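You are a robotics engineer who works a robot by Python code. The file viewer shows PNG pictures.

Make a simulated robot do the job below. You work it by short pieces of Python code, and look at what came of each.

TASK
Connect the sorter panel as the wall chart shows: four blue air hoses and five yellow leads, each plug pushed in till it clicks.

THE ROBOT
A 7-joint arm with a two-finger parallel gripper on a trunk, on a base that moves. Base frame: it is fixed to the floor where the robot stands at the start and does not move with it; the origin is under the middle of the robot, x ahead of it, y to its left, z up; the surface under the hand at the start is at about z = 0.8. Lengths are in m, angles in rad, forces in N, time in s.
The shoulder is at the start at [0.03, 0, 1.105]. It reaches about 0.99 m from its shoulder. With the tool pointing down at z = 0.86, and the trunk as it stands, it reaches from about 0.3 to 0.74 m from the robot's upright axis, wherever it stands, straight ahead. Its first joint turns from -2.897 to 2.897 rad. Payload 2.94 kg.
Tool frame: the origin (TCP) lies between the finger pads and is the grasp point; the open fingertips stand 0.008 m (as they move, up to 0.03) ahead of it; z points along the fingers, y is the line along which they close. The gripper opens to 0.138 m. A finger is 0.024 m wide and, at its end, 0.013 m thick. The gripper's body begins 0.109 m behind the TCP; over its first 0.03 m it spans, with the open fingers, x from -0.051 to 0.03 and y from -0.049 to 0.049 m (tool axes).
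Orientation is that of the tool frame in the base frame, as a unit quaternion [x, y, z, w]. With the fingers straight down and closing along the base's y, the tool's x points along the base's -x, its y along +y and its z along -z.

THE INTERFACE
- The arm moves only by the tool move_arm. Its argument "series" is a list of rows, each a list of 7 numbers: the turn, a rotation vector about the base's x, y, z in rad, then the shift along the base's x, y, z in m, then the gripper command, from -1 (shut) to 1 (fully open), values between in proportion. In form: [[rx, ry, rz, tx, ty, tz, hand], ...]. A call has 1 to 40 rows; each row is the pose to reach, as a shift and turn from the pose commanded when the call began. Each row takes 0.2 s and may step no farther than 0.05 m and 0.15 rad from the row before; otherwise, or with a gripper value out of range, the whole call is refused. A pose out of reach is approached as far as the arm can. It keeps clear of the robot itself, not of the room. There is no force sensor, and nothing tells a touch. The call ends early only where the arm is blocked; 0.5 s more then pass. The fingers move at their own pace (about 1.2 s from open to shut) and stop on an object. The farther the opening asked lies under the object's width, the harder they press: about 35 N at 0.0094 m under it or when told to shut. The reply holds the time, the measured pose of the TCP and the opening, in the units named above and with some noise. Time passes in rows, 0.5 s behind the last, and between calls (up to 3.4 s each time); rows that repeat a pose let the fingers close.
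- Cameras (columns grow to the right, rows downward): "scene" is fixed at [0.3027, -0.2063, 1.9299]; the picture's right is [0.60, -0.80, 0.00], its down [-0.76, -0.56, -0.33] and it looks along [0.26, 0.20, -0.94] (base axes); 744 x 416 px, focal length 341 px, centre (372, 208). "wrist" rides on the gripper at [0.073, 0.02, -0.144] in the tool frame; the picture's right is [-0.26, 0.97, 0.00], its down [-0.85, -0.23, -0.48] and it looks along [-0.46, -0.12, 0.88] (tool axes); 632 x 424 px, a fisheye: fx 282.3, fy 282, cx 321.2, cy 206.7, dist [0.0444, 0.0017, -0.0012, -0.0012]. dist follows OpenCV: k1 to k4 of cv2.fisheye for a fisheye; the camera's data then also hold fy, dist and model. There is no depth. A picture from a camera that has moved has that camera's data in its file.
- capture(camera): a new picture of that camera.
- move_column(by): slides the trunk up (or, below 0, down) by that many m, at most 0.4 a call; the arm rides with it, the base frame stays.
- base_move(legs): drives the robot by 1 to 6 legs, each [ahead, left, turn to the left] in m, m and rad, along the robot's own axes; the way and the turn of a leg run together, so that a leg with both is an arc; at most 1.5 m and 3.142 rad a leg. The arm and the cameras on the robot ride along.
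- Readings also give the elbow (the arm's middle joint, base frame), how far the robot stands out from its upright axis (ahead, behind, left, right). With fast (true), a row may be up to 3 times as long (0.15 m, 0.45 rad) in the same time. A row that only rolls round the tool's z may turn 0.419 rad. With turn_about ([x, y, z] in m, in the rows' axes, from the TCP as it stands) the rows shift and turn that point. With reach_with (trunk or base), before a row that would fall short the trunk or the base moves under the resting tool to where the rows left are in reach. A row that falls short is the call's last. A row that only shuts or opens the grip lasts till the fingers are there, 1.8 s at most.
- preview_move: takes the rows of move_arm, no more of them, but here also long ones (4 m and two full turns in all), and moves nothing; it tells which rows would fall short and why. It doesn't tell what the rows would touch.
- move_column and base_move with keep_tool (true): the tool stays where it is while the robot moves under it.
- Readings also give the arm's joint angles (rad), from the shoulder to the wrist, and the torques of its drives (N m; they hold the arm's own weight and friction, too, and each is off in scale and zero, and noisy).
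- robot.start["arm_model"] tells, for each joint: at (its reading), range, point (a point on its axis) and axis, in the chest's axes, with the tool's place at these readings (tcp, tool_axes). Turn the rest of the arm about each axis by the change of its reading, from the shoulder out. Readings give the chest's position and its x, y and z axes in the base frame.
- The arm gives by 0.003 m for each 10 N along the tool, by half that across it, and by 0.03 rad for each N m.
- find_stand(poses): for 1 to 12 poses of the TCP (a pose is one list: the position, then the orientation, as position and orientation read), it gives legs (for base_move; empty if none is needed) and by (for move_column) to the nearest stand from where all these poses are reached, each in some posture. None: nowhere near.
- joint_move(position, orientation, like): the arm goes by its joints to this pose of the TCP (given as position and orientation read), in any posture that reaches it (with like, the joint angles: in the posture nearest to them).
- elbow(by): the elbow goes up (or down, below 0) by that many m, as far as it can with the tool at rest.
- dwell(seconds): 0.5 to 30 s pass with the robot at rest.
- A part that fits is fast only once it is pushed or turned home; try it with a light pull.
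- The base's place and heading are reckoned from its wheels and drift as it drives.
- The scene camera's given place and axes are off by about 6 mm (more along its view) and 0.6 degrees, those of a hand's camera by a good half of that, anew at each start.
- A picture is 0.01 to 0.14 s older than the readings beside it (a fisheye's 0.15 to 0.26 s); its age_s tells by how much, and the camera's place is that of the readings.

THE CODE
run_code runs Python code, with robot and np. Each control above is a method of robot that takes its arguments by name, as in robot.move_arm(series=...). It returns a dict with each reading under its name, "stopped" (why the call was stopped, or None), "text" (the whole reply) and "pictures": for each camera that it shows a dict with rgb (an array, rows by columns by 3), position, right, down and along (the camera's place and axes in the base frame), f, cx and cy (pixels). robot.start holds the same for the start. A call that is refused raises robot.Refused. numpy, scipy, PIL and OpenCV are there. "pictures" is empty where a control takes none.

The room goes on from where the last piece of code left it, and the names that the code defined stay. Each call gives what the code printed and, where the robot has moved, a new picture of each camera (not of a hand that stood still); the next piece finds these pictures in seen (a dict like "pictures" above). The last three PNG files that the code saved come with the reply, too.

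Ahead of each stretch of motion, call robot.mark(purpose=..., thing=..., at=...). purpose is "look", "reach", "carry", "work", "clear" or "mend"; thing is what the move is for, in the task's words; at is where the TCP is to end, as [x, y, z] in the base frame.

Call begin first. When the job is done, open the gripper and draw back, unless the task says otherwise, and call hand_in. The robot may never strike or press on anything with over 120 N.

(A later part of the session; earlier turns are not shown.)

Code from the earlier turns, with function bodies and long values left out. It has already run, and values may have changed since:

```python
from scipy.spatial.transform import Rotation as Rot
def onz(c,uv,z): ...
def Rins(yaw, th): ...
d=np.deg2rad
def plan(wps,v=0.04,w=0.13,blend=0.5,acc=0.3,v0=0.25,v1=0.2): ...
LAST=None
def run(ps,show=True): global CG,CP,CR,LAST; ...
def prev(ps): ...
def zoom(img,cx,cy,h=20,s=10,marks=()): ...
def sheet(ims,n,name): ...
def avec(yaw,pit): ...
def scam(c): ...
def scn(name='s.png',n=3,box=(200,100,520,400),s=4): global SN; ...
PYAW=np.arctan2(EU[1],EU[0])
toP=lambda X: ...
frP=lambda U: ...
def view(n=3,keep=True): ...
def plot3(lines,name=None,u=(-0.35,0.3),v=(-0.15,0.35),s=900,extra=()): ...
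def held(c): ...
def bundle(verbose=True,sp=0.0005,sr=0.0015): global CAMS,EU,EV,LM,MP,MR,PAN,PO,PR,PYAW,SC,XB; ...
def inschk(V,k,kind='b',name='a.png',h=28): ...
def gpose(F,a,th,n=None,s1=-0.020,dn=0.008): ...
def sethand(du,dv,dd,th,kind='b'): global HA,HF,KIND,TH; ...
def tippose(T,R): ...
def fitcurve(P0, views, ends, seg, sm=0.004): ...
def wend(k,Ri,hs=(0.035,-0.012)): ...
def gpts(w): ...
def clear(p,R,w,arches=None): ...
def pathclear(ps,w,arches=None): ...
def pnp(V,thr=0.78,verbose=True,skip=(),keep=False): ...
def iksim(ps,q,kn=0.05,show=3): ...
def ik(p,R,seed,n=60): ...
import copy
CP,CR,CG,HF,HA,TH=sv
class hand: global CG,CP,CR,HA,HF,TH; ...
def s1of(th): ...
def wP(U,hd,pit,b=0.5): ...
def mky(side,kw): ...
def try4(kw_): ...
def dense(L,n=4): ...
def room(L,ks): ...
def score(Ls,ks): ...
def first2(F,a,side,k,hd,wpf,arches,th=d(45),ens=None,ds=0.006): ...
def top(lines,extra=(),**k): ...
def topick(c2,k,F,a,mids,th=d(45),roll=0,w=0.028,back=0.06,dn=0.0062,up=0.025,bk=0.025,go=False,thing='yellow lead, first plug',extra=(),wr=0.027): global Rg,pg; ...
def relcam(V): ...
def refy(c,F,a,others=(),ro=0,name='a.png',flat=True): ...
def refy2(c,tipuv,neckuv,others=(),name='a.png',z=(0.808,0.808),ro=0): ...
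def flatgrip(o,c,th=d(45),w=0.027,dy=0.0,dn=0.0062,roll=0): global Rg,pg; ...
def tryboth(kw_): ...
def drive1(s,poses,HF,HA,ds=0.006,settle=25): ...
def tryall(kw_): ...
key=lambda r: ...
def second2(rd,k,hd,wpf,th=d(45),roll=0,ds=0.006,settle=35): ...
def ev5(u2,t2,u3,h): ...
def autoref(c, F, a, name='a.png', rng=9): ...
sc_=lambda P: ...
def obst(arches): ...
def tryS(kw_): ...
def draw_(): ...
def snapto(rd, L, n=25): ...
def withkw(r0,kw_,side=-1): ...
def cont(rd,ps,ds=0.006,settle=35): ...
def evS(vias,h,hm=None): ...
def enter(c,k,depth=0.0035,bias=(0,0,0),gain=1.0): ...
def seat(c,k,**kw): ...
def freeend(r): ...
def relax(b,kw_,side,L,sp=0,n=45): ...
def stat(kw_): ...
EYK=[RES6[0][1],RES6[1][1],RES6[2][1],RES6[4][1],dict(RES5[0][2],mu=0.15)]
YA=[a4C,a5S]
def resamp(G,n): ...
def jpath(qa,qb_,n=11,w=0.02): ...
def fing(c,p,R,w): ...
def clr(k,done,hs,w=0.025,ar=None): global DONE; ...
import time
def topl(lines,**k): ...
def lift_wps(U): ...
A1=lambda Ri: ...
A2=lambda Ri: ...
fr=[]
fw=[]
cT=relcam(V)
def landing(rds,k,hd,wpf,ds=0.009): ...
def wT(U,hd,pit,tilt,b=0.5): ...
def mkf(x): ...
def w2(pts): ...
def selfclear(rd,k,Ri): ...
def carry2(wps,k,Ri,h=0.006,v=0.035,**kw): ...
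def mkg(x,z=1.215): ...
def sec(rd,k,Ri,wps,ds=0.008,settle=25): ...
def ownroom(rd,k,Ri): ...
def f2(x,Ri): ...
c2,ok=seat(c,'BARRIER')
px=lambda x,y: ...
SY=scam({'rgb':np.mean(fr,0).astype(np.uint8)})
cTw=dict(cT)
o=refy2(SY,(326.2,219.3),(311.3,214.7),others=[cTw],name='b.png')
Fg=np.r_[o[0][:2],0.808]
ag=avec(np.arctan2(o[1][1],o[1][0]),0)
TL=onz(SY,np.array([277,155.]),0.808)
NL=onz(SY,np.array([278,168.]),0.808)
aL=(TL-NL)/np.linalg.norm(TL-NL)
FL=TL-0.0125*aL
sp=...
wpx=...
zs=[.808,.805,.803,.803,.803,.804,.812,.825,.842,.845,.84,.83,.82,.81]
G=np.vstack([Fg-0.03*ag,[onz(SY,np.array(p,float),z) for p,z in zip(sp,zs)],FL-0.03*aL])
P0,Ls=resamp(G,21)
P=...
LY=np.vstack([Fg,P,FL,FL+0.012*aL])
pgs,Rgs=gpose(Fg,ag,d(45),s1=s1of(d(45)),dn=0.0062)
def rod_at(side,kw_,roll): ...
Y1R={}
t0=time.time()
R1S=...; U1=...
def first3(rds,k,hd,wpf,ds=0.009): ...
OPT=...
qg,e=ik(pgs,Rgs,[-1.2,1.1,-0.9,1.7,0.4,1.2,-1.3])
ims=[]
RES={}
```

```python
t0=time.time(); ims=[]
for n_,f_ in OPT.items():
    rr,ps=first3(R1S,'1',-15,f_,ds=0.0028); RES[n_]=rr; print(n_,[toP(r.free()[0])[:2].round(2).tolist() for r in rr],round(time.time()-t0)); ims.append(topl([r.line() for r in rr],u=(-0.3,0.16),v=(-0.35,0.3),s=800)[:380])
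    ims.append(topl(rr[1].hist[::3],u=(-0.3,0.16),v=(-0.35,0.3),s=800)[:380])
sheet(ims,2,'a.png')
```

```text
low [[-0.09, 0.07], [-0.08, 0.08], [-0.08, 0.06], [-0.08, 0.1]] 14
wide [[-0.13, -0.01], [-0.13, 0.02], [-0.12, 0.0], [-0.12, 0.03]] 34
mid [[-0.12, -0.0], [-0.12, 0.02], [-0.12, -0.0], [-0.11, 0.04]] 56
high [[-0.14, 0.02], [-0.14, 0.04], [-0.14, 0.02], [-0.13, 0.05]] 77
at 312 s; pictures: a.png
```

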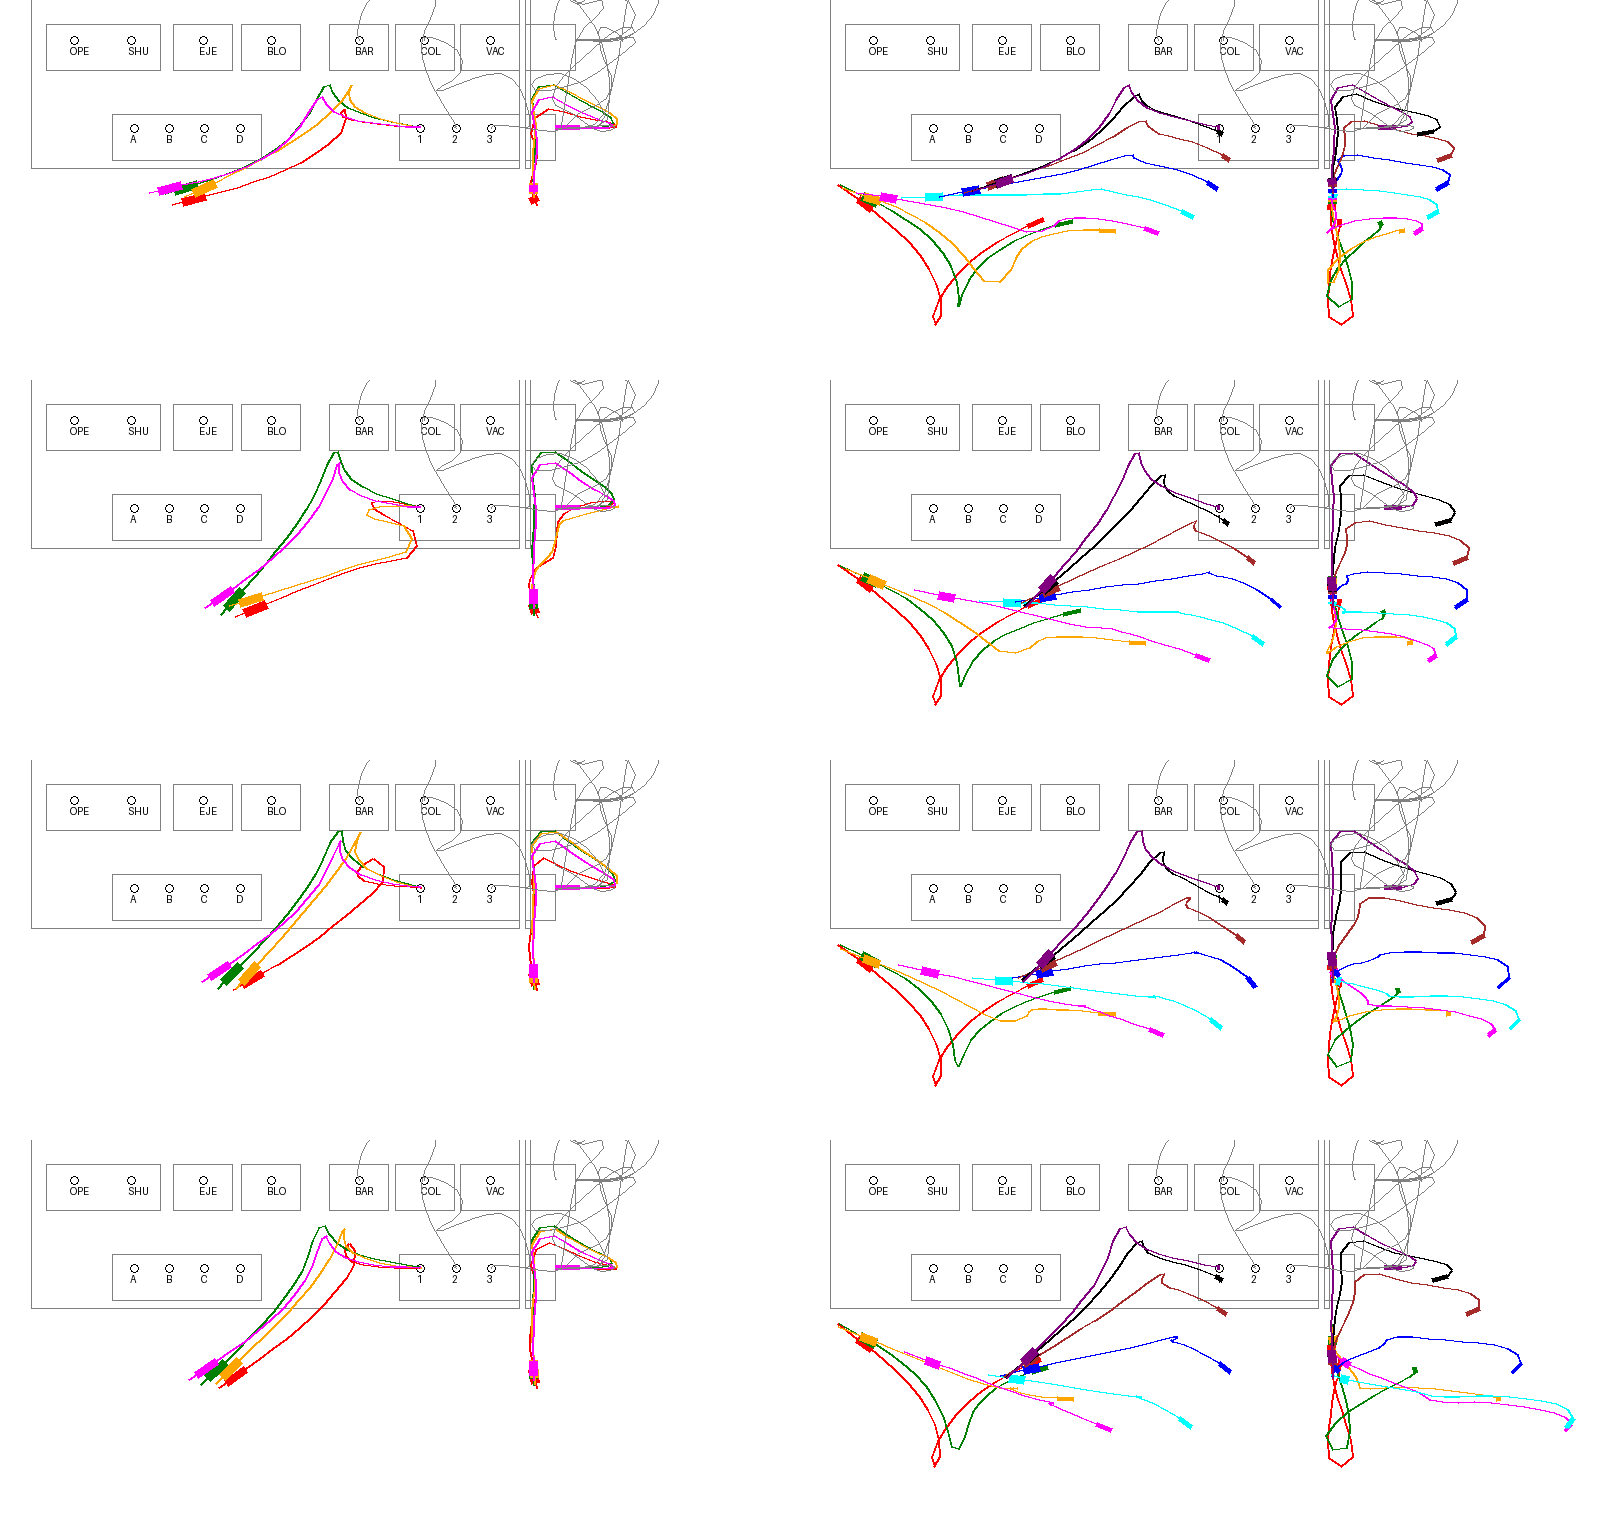

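```python
OPT={'w1':lambda Ri:[wP(U1+[-0.01,-0.01,0.06],108,-10),wP([-0.29,-0.18,0.98],65,-35),wP([-0.22,-0.32,1.0],40,-42),wT([-0.05,-0.26,0.925],5,-75,20)],
 'w2':lambda Ri:[wP(U1+[-0.01,-0.0,0.08],108,-10),wP([-0.29,-0.14,1.08],65,-35),wT([-0.22,-0.31,1.04],40,-45,10),wT([-0.05,-0.255,0.925],5,-75,22)],
 'w3':lambda Ri:[wP(U1+[-0.01,-0.01,0.05],108,-10),wP([-0.27,-0.2,0.93],75,-30),wT([-0.2,-0.34,0.97],45,-45,10),wT([-0.05,-0.255,0.925],10,-72,22)]}
t0=time.time(); ims=[]
for n_,f_ in OPT.items():
    rr,ps=first3(R1S,'1',-15,f_,ds=0.003); RES[n_]=rr; Q=iksim(ps,qg,kn=0,show=0); print(n_,len(ps),Q[:,1].min().round(2),Q[:,3].max().round(2),np.abs(np.diff(Q[:,:7],axis=0)).max().round(2),Q[-1].round(2),[toP(r.free()[0])[:2].round(2).tolist() for r in rr],round(time.time()-t0)); ims.append(topl([r.line() for r in rr],u=(-0.3,0.16),v=(-0.35,0.3),s=800)[:380])
    ims.append(topl(rr[1].hist[::3],u=(-0.3,0.16),v=(-0.35,0.3),s=800)[:380])
for n_ in ('low','mid','w1','w2','w3'):
    print(n_,[clear(*gpose(np.r_[r.free()[0][:2],0.808],r.free()[1]*[1,1,0]/np.hypot(*r.free()[1][:2]),d(45),s1=s1of(d(45)),dn=0.0062),0.028).tolist() for r in RES[n_]])
sheet(ims,2,'a.png')
```

```text
w1 27 0.18 2.41 0.27 [-0.55  0.6  -0.5   2.4   0.39 -0.49  0.26  0.  ] [[-0.16, -0.01], [-0.15, 0.02], [-0.15, -0.01], [-0.14, 0.04]] 18
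w2 28 0.27 2.41 0.31 [-0.58  0.62 -0.54  2.4   0.35 -0.48  0.31  0.  ] [[-0.17, -0.01], [-0.16, 0.02], [-0.16, -0.0], [-0.15, 0.03]] 36
w3 26 0.31 2.41 0.3 [-0.36  0.56 -0.3   2.4   0.53 -0.53  0.06  0.  ] [[-0.16, 0.0], [-0.14, 0.03], [-0.15, 0.0], [-0.14, 0.04]] 49
low [[2.2, 51.9, 25.1, 28.4], [-9.3, 48.8, 10.9, 9.6], [-10.8, 51.0, 0.8, 5.8], [-7.7, 41.2, 7.9, 5.2]]
mid [[2.2, 68.9, 58.1, 62.8], [2.2, 50.3, 23.3, 24.2], [2.2, 55.9, 31.4, 36.1], [2.2, 52.0, 24.5, 28.3]]
w1 [[2.2, 67.4, 74.8, 74.7], [2.2, 49.3, 27.4, 27.3], [2.2, 52.6, 43.0, 43.0], [2.2, 50.1, 36.0, 36.0]]
w2 [[2.2, 66.6, 76.5, 76.6], [2.2, 49.3, 31.7, 31.8], [2.2, 51.8, 44.2, 44.3], [2.2, 49.9, 40.7, 40.7]]
w3 [[2.2, 66.1, 73.9, 73.9], [2.2, 49.3, 22.5, 22.4], [2.2, 52.4, 43.5, 43.5], [2.2, 49.6, 29.7, 29.6]]
at 312 s; pictures: a.png
```

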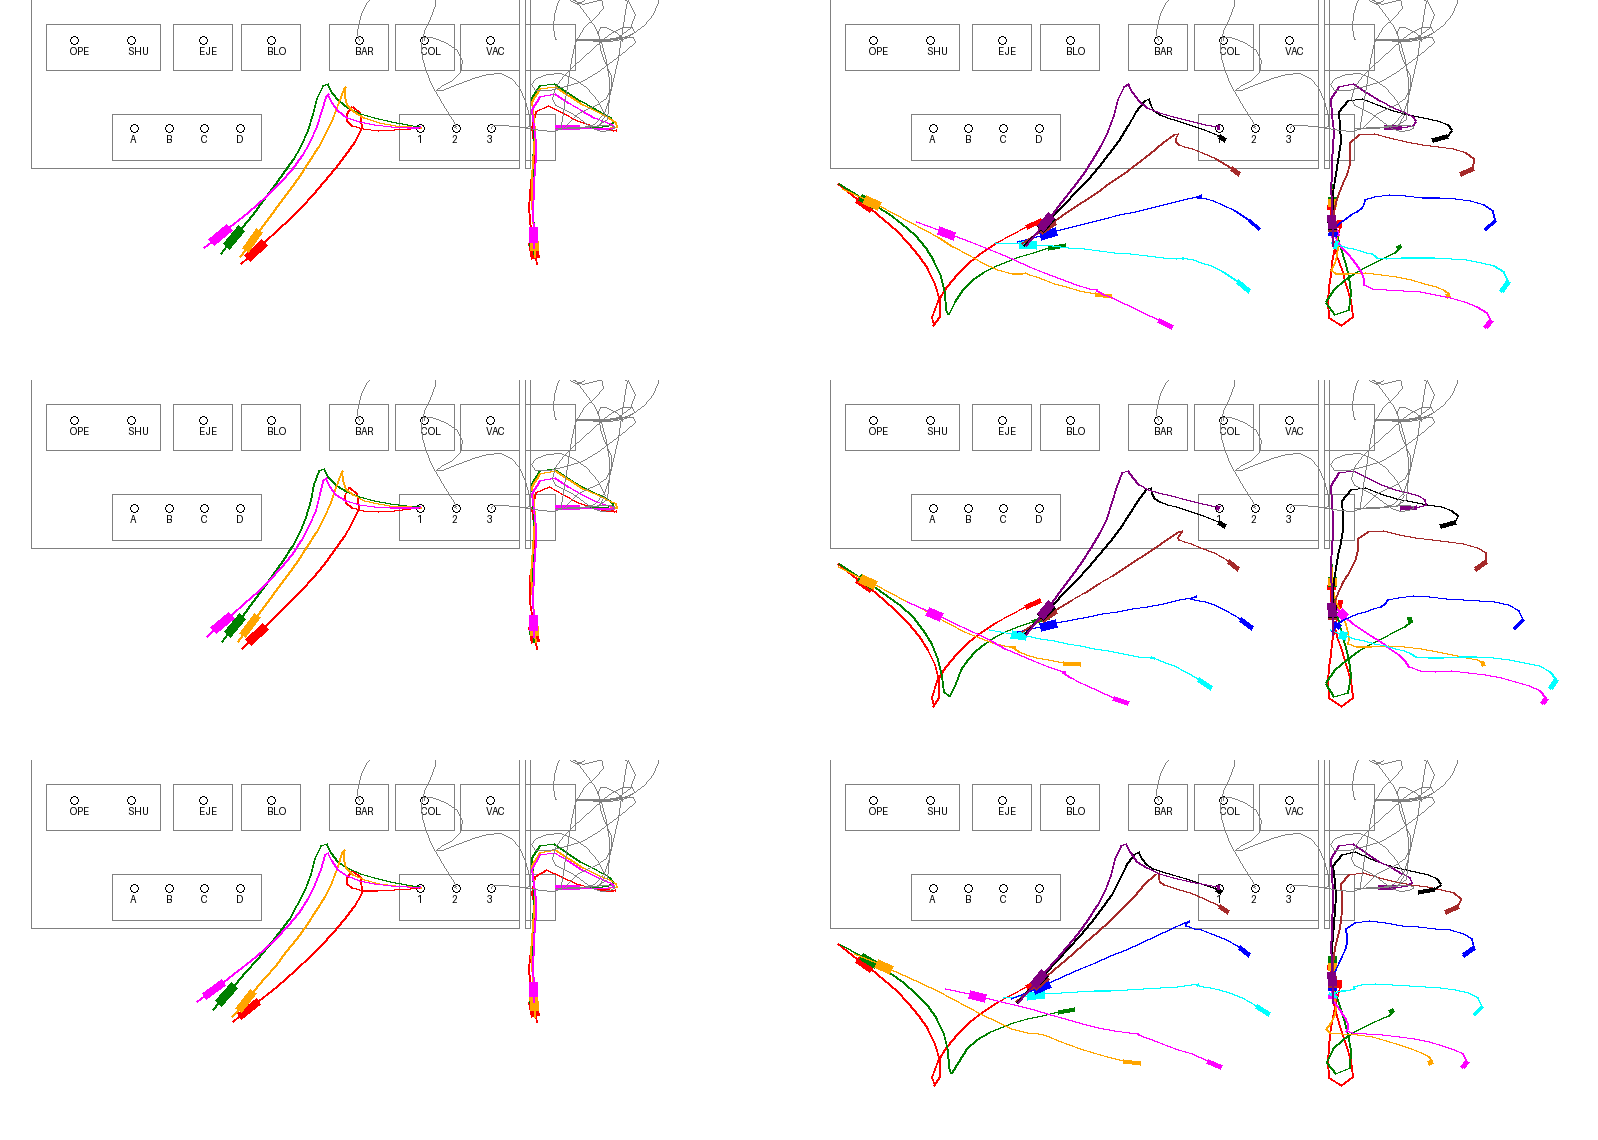

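```python
F,a=Fg,ag
ps=topick(c2,'BARRIER',F,a,[([-0.07,-0.10,0.95],0.45)],w=0.03,back=0.06,wr=0.026,up=0.028,extra=[LY[2:]])
```

```text
22 every row is in reach
min clear [finger-box, body-box, plugs, cables] [ 46.8 118.7  39.6  39.7] at [ 0 19  0  0] of 20 max reach 0.545
grip [ 2.3 73.  68.7 32.1]
[[-0.51  0.64 -0.44  2.05  0.62 -0.23 -0.09  0.  ]
 [-0.88  0.54 -0.79  2.16  0.67 -0.02 -0.29  0.  ]
 [-1.15  0.58 -1.04  2.15  0.48  0.25 -0.39  0.  ]
 [-1.26  0.63 -1.08  2.09  0.3   0.47 -0.5   0.  ]
 [-1.29  0.71 -1.02  1.98  0.17  0.66 -0.63  0.  ]
 [-1.28  0.82 -0.91  1.84  0.06  0.84 -0.79  0.  ]
 [-1.28  0.95 -0.79  1.68 -0.04  1.   -0.96  0.  ]
 [-1.28  1.01 -0.74  1.6  -0.09  1.08 -1.06  0.  ]]
[-1.24  1.09 -0.71  1.61 -0.07  0.99 -1.04  0.  ]
at 312 s; pictures: scene, wrist
```

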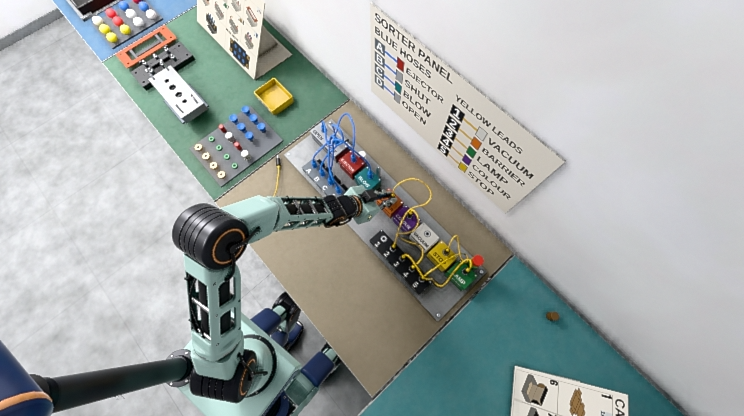

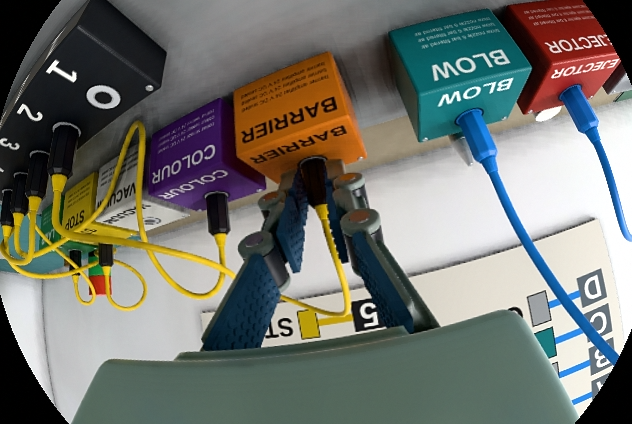

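```python
V=topick(c2,'BARRIER',F,a,[([-0.07,-0.10,0.95],0.45)],w=0.03,back=0.06,wr=0.026,up=0.028,extra=[LY[2:]],go=True,thing='last yellow lead, first plug')
c=pnp(V)
if 'ob' not in c or len(c['ob'])<4: c=relcam(V)
o=autoref(c,F,a)
```

```text
22 every row is in reach
min clear [finger-box, body-box, plugs, cables] [ 46.8 118.7  39.6  39.7] at [ 0 19  0  0] of 20 max reach 0.545
grip [ 2.3 73.  68.7 32.1]
rows 22 t 317.4 stopped None pos [0.4628, 0.1933, 0.876] err mm [-0.4 -0.8 -0.3] rot mrad [-2.5 -3.4  0.1] w 0.029
   q [-1.292, 1.023, -0.764, 1.597, -0.07, 1.08, -1.072] tau [0.41, -17.62, -7.29, -2.3, -0.89, 0.68, 0.18]
pnp ["'B", "'C", "'D", "'SHUT", "'BLOW"] [-1.2 -0.7 -1.1 -1.9 -0.4  0.8] rms 0.34 sd [0.23 0.25 0.49]
F [0.4758 0.1453 0.8082] tip [0.4795 0.1333 0.8077] yaw -72.6 pit -2.1 roll -2.8 sd [0.08 0.09 0.1 ] [0.4 0.2 1. ] res 4.2
shift mm [ 0.7 -0.4  0.2]
at 317 s; pictures: scene, wrist, a.png
```

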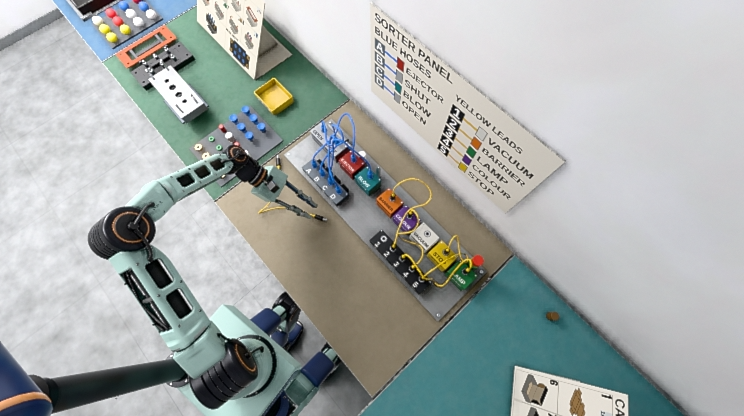

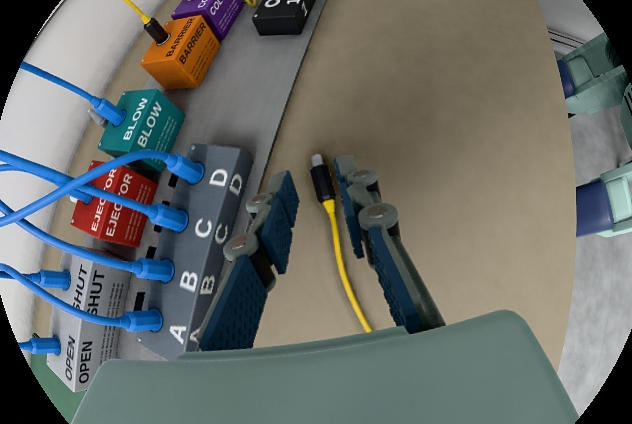

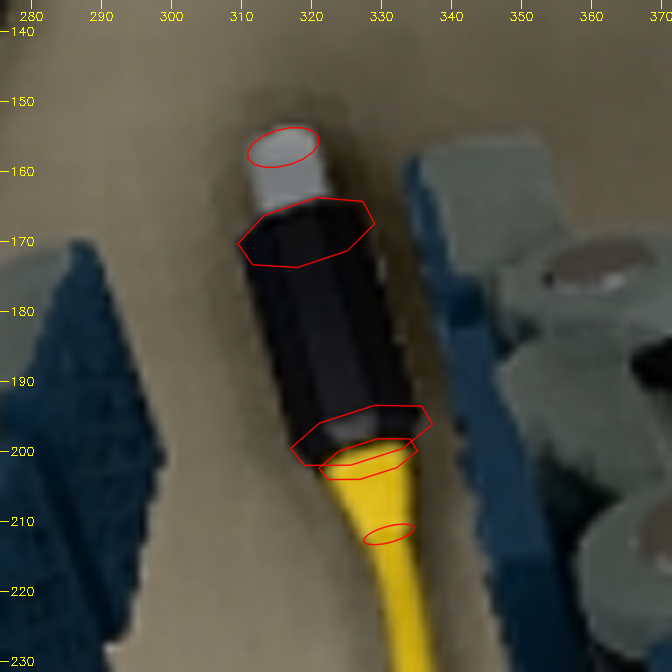

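```python
V,c=flatgrip(o,c,w=0.03,dy=0.0003)
```

```text
[ 2.3 73.  70.7 79.6]
rows 7 t 319.4 stopped None pos [0.4664, 0.1771, 0.8308] err mm [0.3 0.5 0. ] rot mrad [1.5 0.2 0.3] w 0.0159
   q [-1.272, 1.073, -0.726, 1.663, -0.086, 0.93, -1.066] tau [0.68, -17.37, -7.66, -2.35, -0.84, 0.73, 0.16]
pnp ["'B", "'C", "'D", "'SHUT", "'BLOW"] [-1.6 -0.3 -0.3 -0.4 -2.   0.1] rms 0.27 sd [0.24 0.17 0.41]
F in tool [ 0.0076 -0.0004  0.0389] theta 45.0 ay -0.001
du,dv [-0.8 -2.8] dd -1.7
at 319 s; pictures: scene, wrist, a.png
```

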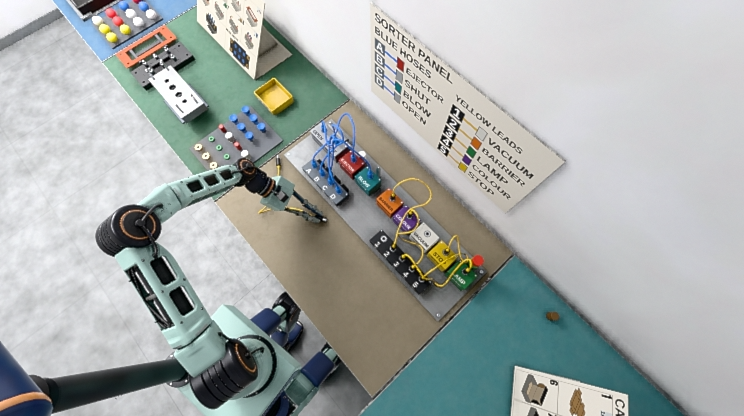

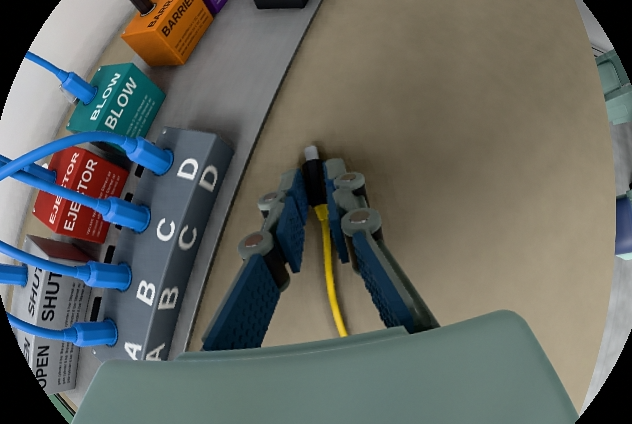

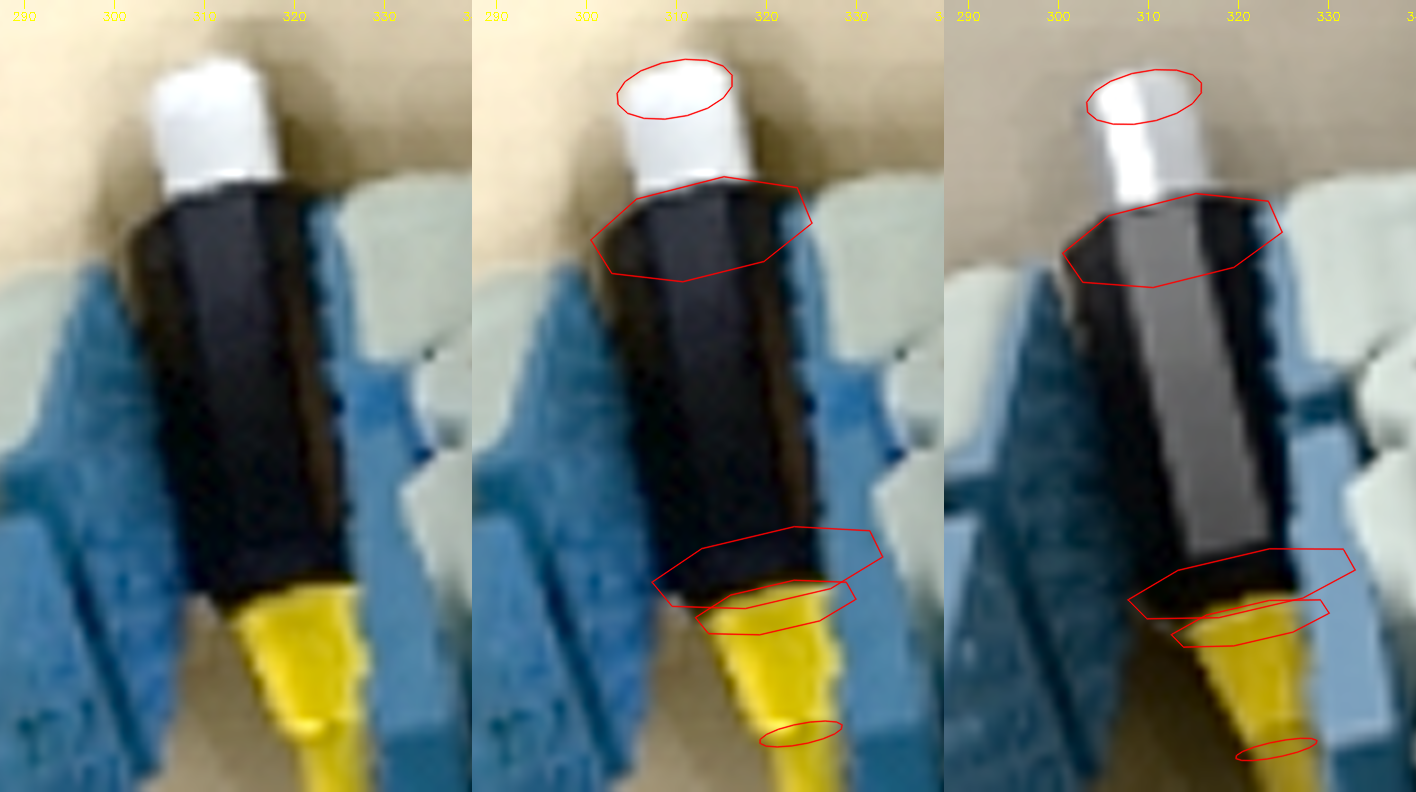

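```python
sethand(-0.3,-2.7,-0.0015,d(45),'y'); U1=toP(CP+CR@(HF+0.0125*HA)); k='1'; Ri=Rins(PYAW+d(-15),TH)
W=[wP(U1+[-0.01,-0.01,0.05],110,-10),wP([-0.27,-0.2,0.93],75,-30),wT([-0.2,-0.34,0.97],45,-45,10),wT([-0.05,-0.25,0.925],10,-72,22)]
ps=carry2(W,k,Ri,v=0.036); Q=iksim(ps,LAST['joint angles'],kn=0,show=4); pathclear(ps[2:],0.016); print(len(ps),prev(ps),Q[:,1].min())
cl=np.array([clear(p,R,0.016) for p,R,_ in ps[2:]]); assert Q[:,7].max()<1 and cl.min()>5
robot.mark(purpose='carry',thing='yellow lead plug to socket 1',at=ps[-1][0].tolist())
run(ps); V=view(); c=inschk(V,k,'y'); scn(box=(270,160,470,320),s=7,n=2)
```

```text
HF [0.0074 0.0003 0.0391] tip [0.0162 0.0003 0.0479]
[[-1.26  1.04 -0.73  1.67 -0.08  0.93 -1.07  0.  ]
 [-1.23  0.67 -0.81  1.95  0.03  0.94 -1.07  0.  ]
 [-1.37  0.21 -1.12  2.29 -0.07  0.92 -0.84  0.  ]
 [-1.27 -0.15 -1.31  2.29 -0.41  0.95 -0.47  0.  ]
 [-1.2   0.19 -1.35  2.28 -0.06  0.54 -0.37  0.  ]
 [-1.06  0.43 -1.12  2.33  0.27  0.11 -0.09  0.  ]
 [-0.7   0.49 -0.68  2.41  0.4  -0.35  0.21  0.  ]
 [-0.63  0.56 -0.6   2.41  0.36 -0.43  0.28  0.  ]]
[-0.63  0.56 -0.6   2.41  0.36 -0.43  0.28  0.  ]
min clear [finger-box, body-box, plugs, cables] [ 22.8 119.5  15.5  16. ] at [26 26 26 26] of 27 max reach 0.509
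29 every row is in reach -0.15356417555305318
rows 29 t 326.0 stopped None pos [0.5194, -0.0581, 0.8846] err mm [-0.2 -0.9 -1.9] rot mrad [-1.1  0.6 -2.6] w 0.0159
   q [-0.368, 0.499, -0.307, 2.409, 0.586, -0.494, -0.026] tau [0.99, -12.28, -2.54, -2.64, 0.04, -1.15, 0.13]
pnp ["'1", "'2", "'3", "'4", "'5", "'BLOW", "'BARRIER"] [-0.2 -0.4  0.2  0.4  0.4  1.9] rms 0.23 sd [0.13 0.15 0.13]
tip-socket mm [-0.9 -0.2  5.4] axis [ 0.    -0.002 -1.   ] tcp-cmd [-0.8 -0.1 -1.2]
at 326 s; pictures: scene, wrist, a.png, s.png
```

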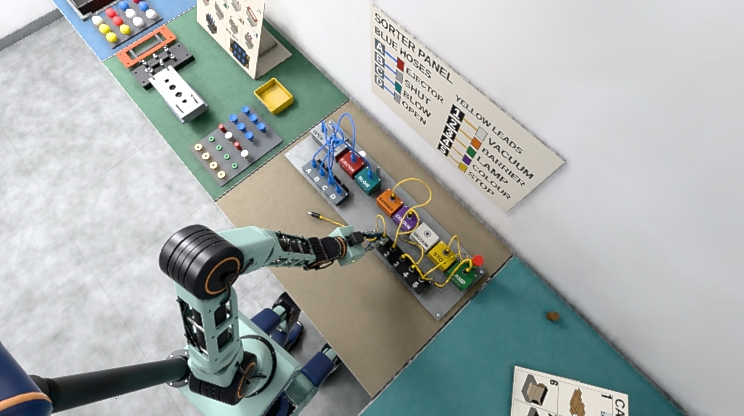

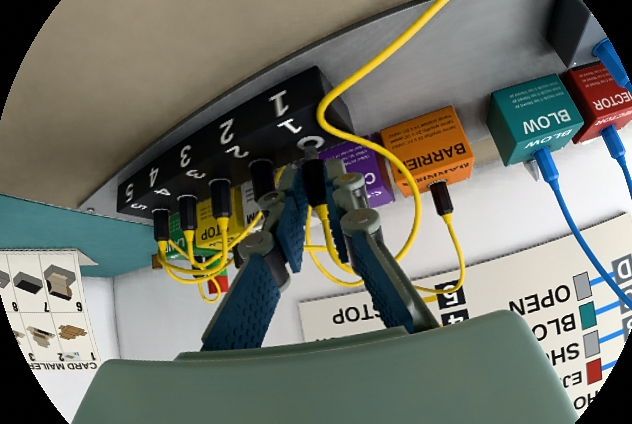

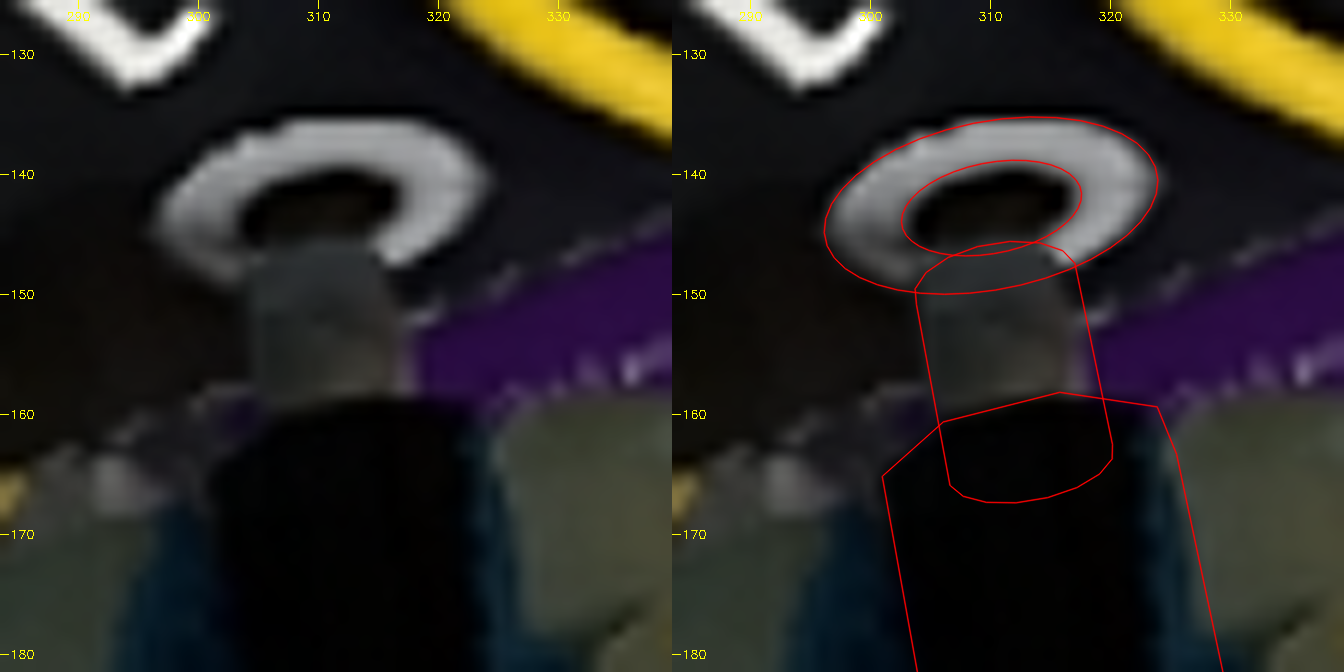

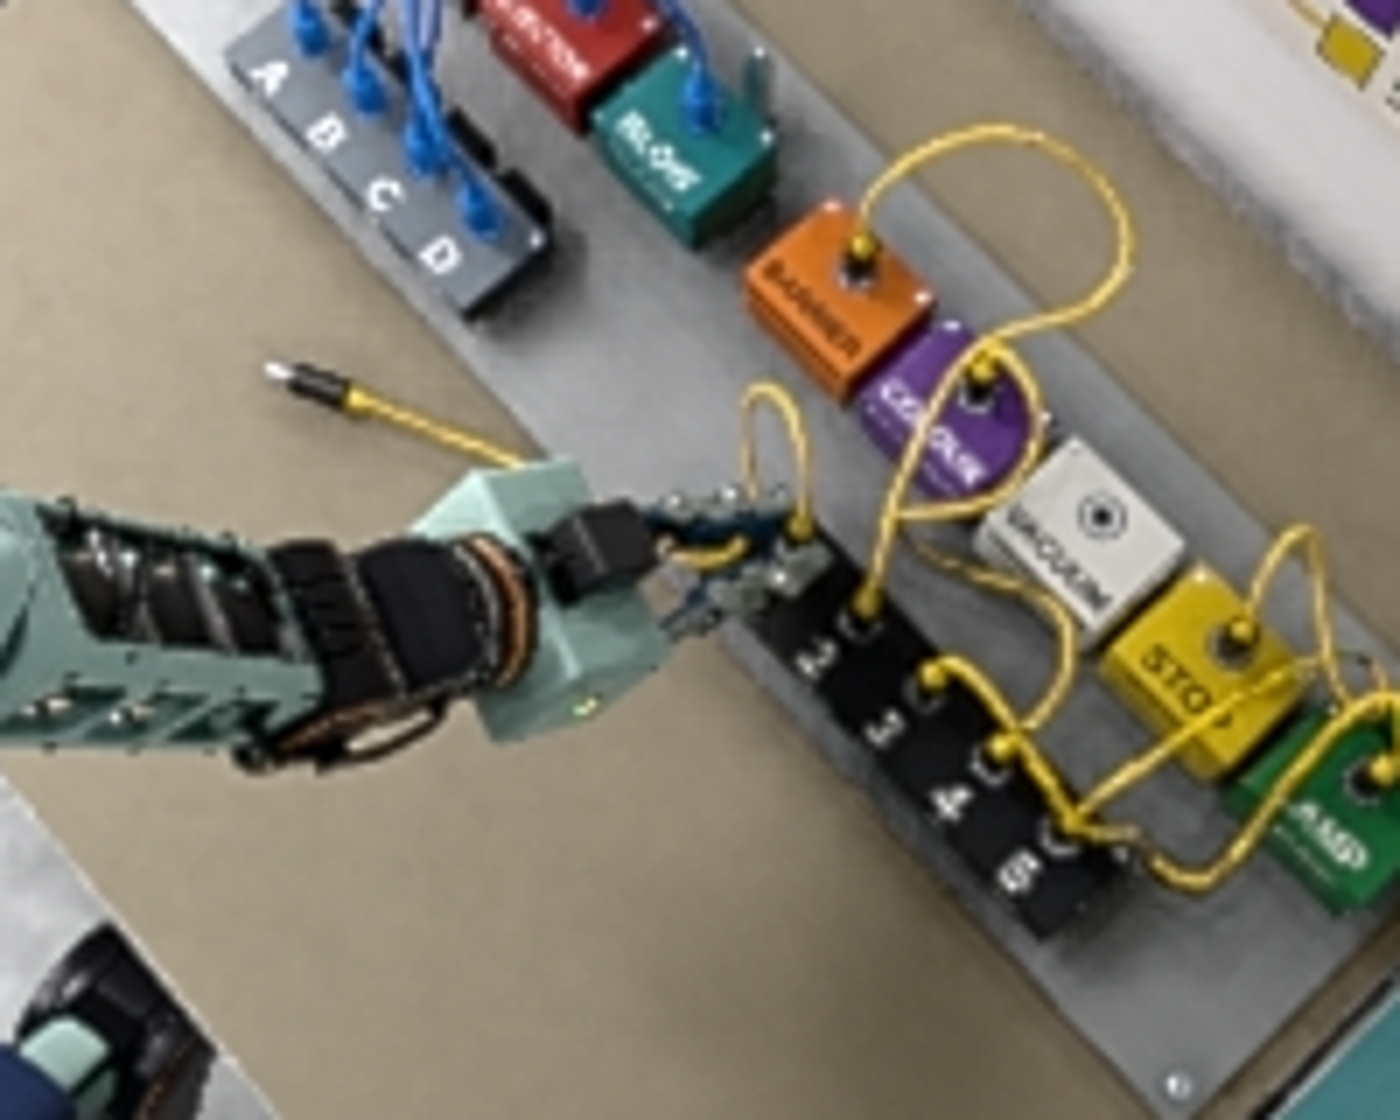

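```python
px=lambda x,y:(270+x/7-0.43,160+y/7-0.43)
o2=refy2(SN,px(266,369),px(370,404),name='b.png'); F2=np.r_[o2[0][:2],0.808]; a2=avec(np.arctan2(o2[1][1],o2[1][0]),0); print(toP(F2))
sheet([zoom(c['rgb'],375,150,h=100,s=4),zoom(SN['rgb'],372,232,h=25,s=16)],2,'a.png')
```

```text
len 0.0554
F [0.4661 0.1864 0.8082] tip [0.4625 0.1984 0.8077] yaw 106.8 pit -2.2 roll 8.5 sd [0.74 0.91 0.1 ] [5.2 1.9 6.1] res 7.3
[-0.1193  0.009   0.808 ]
at 326 s; pictures: b.png, a.png
```

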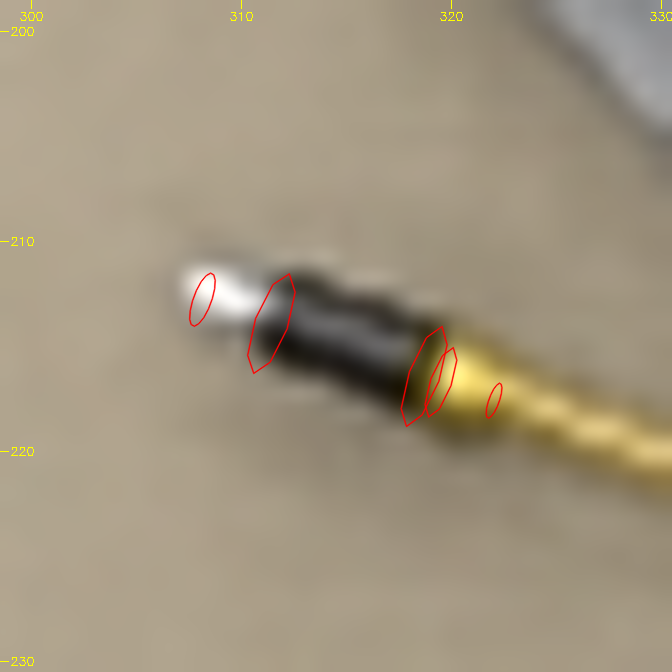

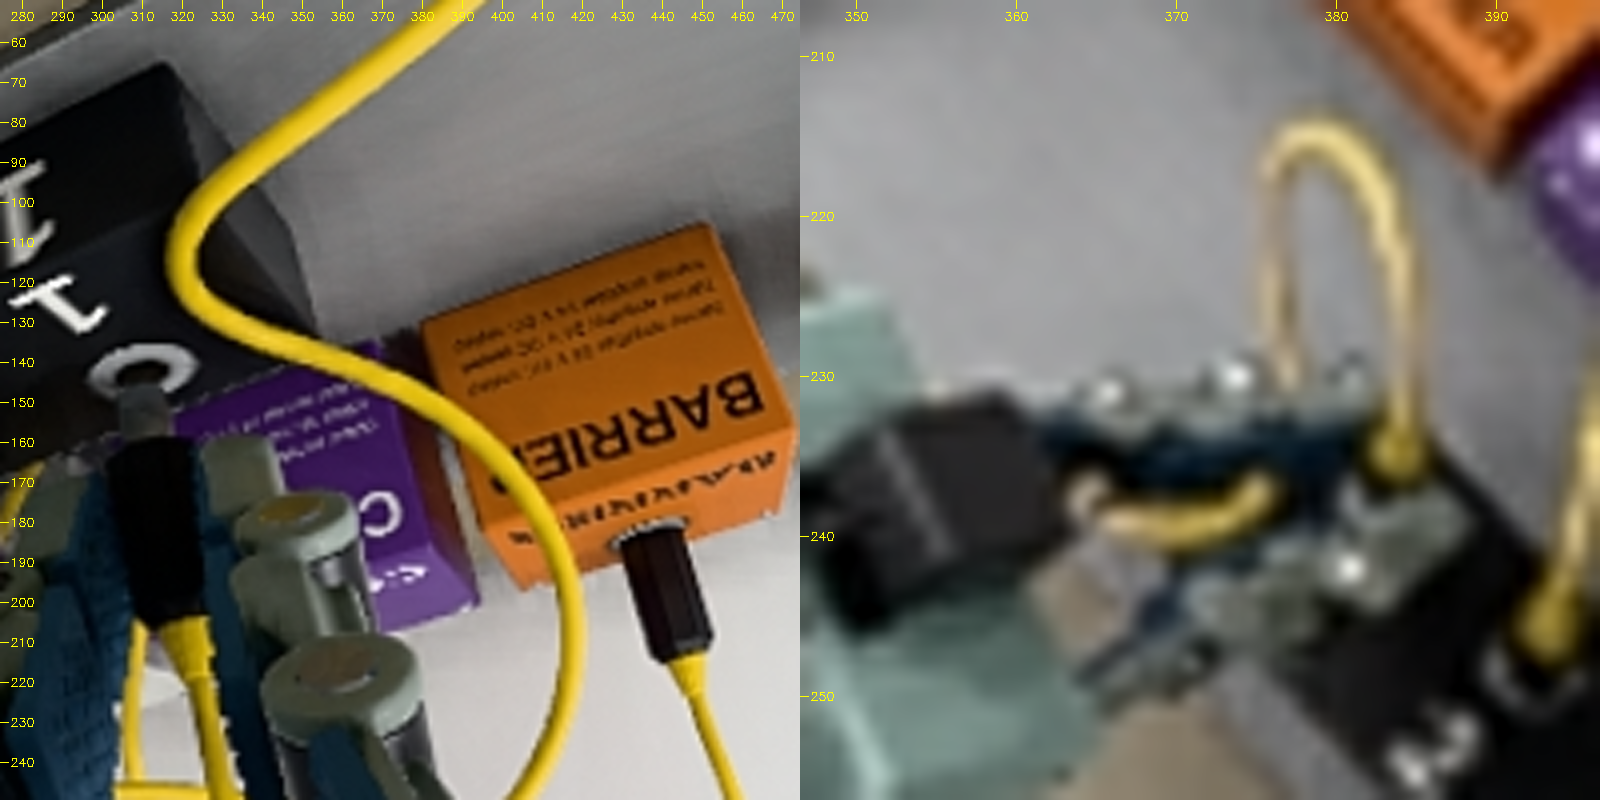

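```python
Fh,ah=held(c)
sp=[(384,233),(384.3,225),(382.5,218),(379,214.7),(376,217),(376.3,224),(377,230),(375.5,237.5),(371,239.7),(366,238.7),(344,226.3),(334,222),(326,218.5)]
wpx=[(323,225),(328,245),(345,268),(385,268),(407,246),(416,220),(416,195),(405,170),(385,152),(360,141),(335,132),(322,122),(320,111),(328,98),(350,82),(385,55),(420,22),(440,0)]
zs=[.895,.92,.915,.89,.865,.85,.842,.838,.838,.835,.815,.81,.808]
G=np.vstack([Fh-0.03*ah,[onz(SN,np.array(p,float),z) for p,z in zip(sp,zs)],F2-0.03*a2]); P0,Ls=resamp(G,31); print(Ls)
P=fitcurve(P0,[(SN,sp),(c,wpx)],{0:(Fh-0.03*ah,0.001),1:(Fh-0.044*ah,0.002),30:(F2-0.03*a2,0.002)},0.4224/30,sm=0.006); print(toP(P).round(3))
L1=np.vstack([Fh,P,F2,F2+0.012*a2]); pseat=tippose(LM['1']+[0,0,-0.0125],Ri)
X=dense(P[8:]); f_,b_=gpts(0.016)
for nm,p_ in (('now',c['tp']),('seated',pseat)):
    Xf=p_+f_@Ri.T; D=np.linalg.norm(Xf[:,None]-X[None],axis=2); i,j=np.unravel_index(D.argmin(),D.shape); print(nm,D.min().round(4),toP(Xf[i]).round(4),toP(X[j]).round(4))
Xf=toP(pseat+f_@Ri.T); lo_=Xf[Xf[:,2]<0.8352+0.0065]; print(lo_.min(0),lo_.max(0))
plot3([L1],'a.png',u=(-0.15,0.1),v=(-0.3,0.0),s=2200,extra=[(pseat+f_@Ri.T)[::7]]);
```

```text
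0.41802601241574
cost 7.9 len 0.43190961894976304
[[-0.001 -0.226  0.883]
 [-0.001 -0.228  0.897]
 [ 0.    -0.227  0.912]
 [ 0.006 -0.222  0.924]
 [ 0.013 -0.212  0.93 ]
 [ 0.021 -0.2    0.93 ]
 [ 0.026 -0.188  0.924]
 [ 0.028 -0.178  0.914]
 [ 0.027 -0.171  0.901]
 [ 0.023 -0.168  0.887]
 [ 0.019 -0.169  0.874]
 [ 0.014 -0.174  0.861]
 [ 0.009 -0.183  0.852]
 [ 0.002 -0.194  0.845]
 [-0.008 -0.204  0.84 ]
 [-0.021 -0.207  0.837]
 [-0.034 -0.202  0.836]
 [-0.042 -0.191  0.837]
 [-0.047 -0.177  0.838]
 [-0.05  -0.163  0.836]
 [-0.053 -0.15   0.832]
 [-0.056 -0.136  0.828]
 [-0.06  -0.123  0.822]
 [-0.065 -0.11   0.818]
 [-0.069 -0.097  0.815]
 [-0.074 -0.083  0.813]
 [-0.08  -0.07   0.812]
 [-0.085 -0.057  0.811]
 [-0.091 -0.043  0.81 ]
 [-0.097 -0.031  0.809]
 [-0.105 -0.018  0.808]]
now 0.015 [-0.0057 -0.2035  0.8566] [-0.0031 -0.1988  0.8426]
seated 0.002 [-0.0075 -0.2026  0.842 ] [-0.008  -0.2035  0.8403]
[-0.0158 -0.2438  0.8393] [-0.0049 -0.2033  0.8393]
at 326 s; pictures: a.png
```

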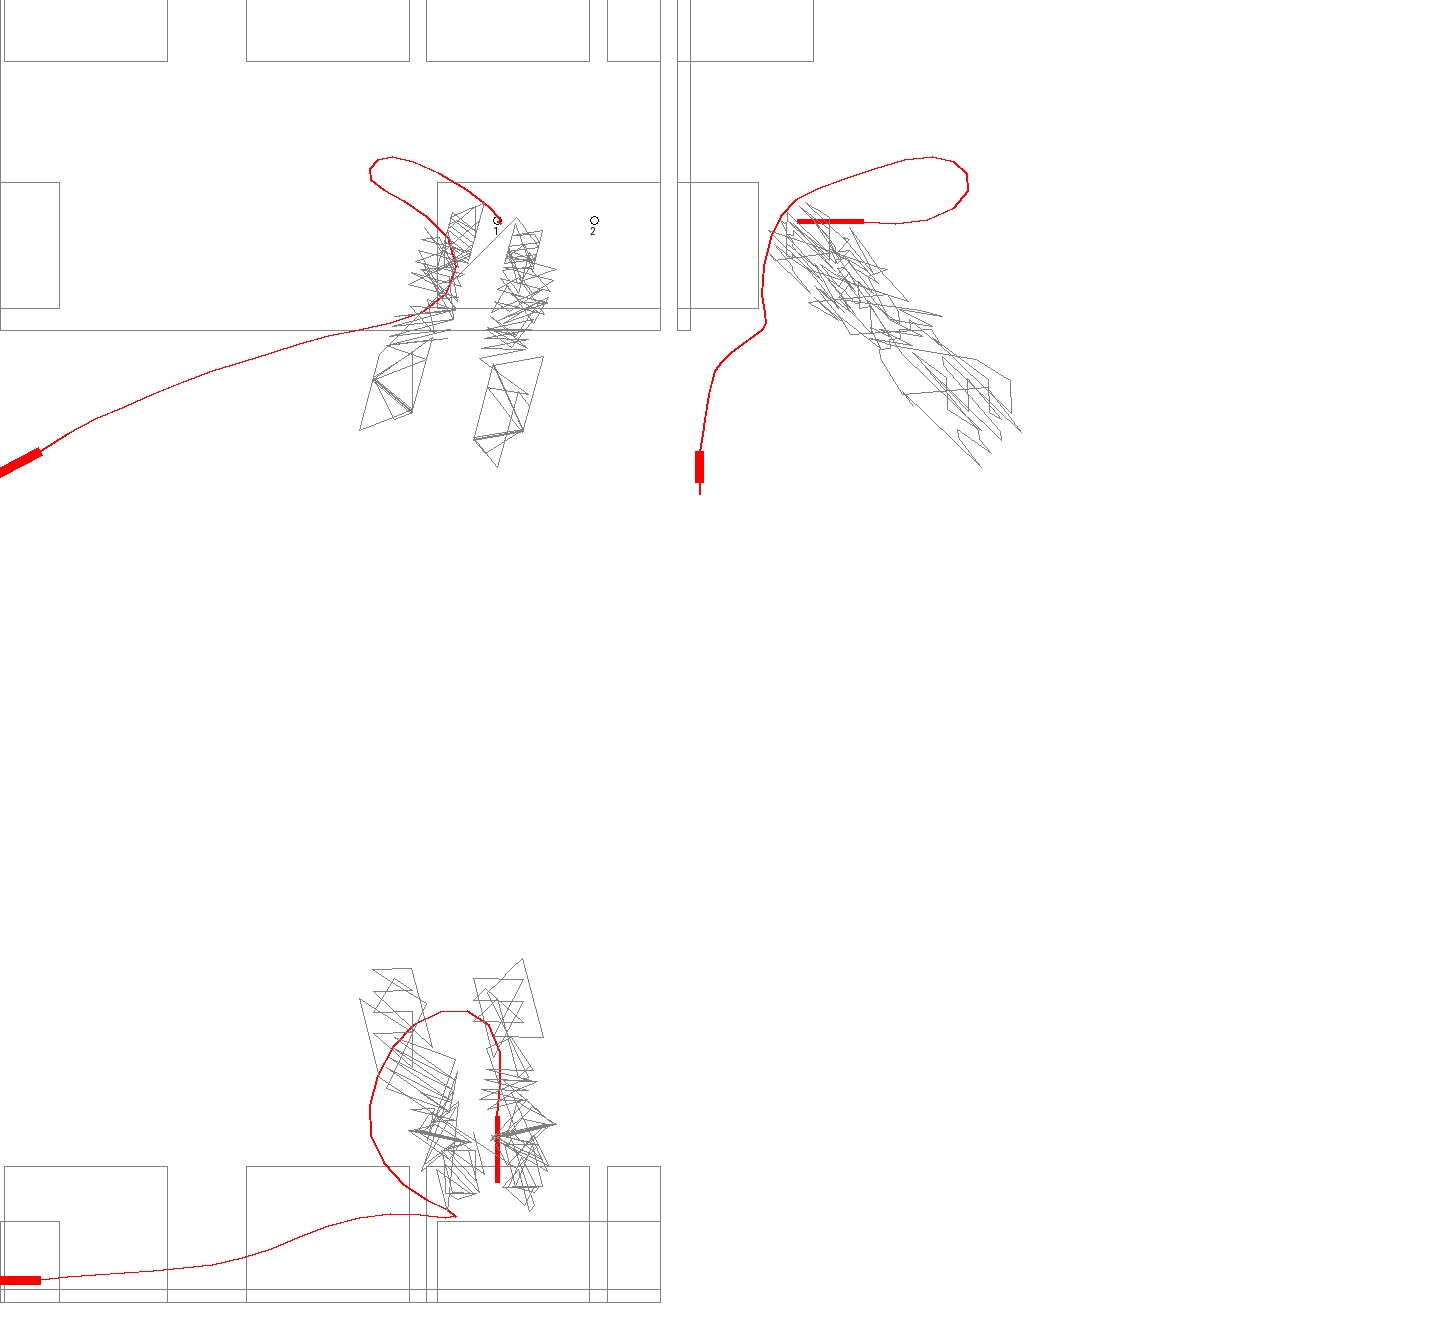

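```python
Tn,_=resamp(P,21); Lt=np.vstack([Fh,Tn,F2,F2+0.012*a2]); RM=[]
M=np.column_stack([-HA,np.cross(np.cross(HA,[0,1,0]),HA),np.zeros(3)]); M[:,1]/=np.linalg.norm(M[:,1]); M[:,2]=np.cross(M[:,0],M[:,1])
for rd in RES['w3']+RES['wide']:
    rd=copy.deepcopy(rd); rd.p0=CP+CR@HF; rd.R0=CR@M; snapto(rd,Lt,n=60)
    for _ in range(40): rd.step(rd.p0,rd.R0,it=3)
    RM.append(rd); print('dev %.1f'%(1e3*np.sqrt(((rd.line()-Lt)**2).sum(1).mean())),end=' ')
RM=RM[:4]+[RM[4],RM[6]]
def pinch(rd):
    X=dense(rd.line()[5:]); Xf=pseat+f_@Ri.T; return np.linalg.norm(Xf[:,None]-X[None],axis=2).min()
S1=toP(LM['1'])
MV={'none':[], 'left4':[[0,0.045,0.014]],'left6':[[0,0.065,0.02]],'leftfwd':[[0.03,0.055,0.014]],'leftback':[[-0.03,0.05,0.014]],'up':[[0,0.03,0.08]],'leftlow':[[0.01,0.06,0.004]]}
ims=[]
for n_,mv in MV.items():
    wps=[(tippose(frP(S1+m),Ri),Ri,-1,0.15) for m in mv]+[(tippose(LM['1']+[0,0,0.008],Ri),Ri,-1,0.1),(pseat,Ri,-1)]; ps=[(CP,CR,-1)]+plan(wps,v=0.02); out=[]
    for rd in RM:
        rd=copy.deepcopy(rd); rd.drive(ps,HF,HA,settle=20,ds=0.002); out.append(rd)
    print(n_,np.round([pinch(r) for r in out],3)); ims.append(topl([r.line() for r in out],u=(-0.16,0.08),v=(-0.28,0.04),s=1000)[:240,:470])
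ims.append(topl([r.line() for r in RM]+[Lt],u=(-0.16,0.08),v=(-0.28,0.04),s=1000)[:240,:470])
sheet(ims,4,'a.png')
```

```text
dev 12.1 dev 13.0 dev 13.5 dev 19.5 dev 11.9 dev 13.0 dev 13.1 dev 19.4 none [0.009 0.026 0.012 0.013 0.009 0.011]
left4 [0.022 0.03  0.025 0.017 0.021 0.025]
left6 [0.022 0.033 0.025 0.026 0.023 0.025]
leftfwd [0.022 0.034 0.022 0.021 0.022 0.022]
leftback [0.024 0.029 0.025 0.021 0.024 0.024]
up [0.031 0.04  0.037 0.038 0.031 0.037]
leftlow [0.021 0.03  0.022 0.025 0.021 0.02 ]
at 326 s; pictures: a.png
```

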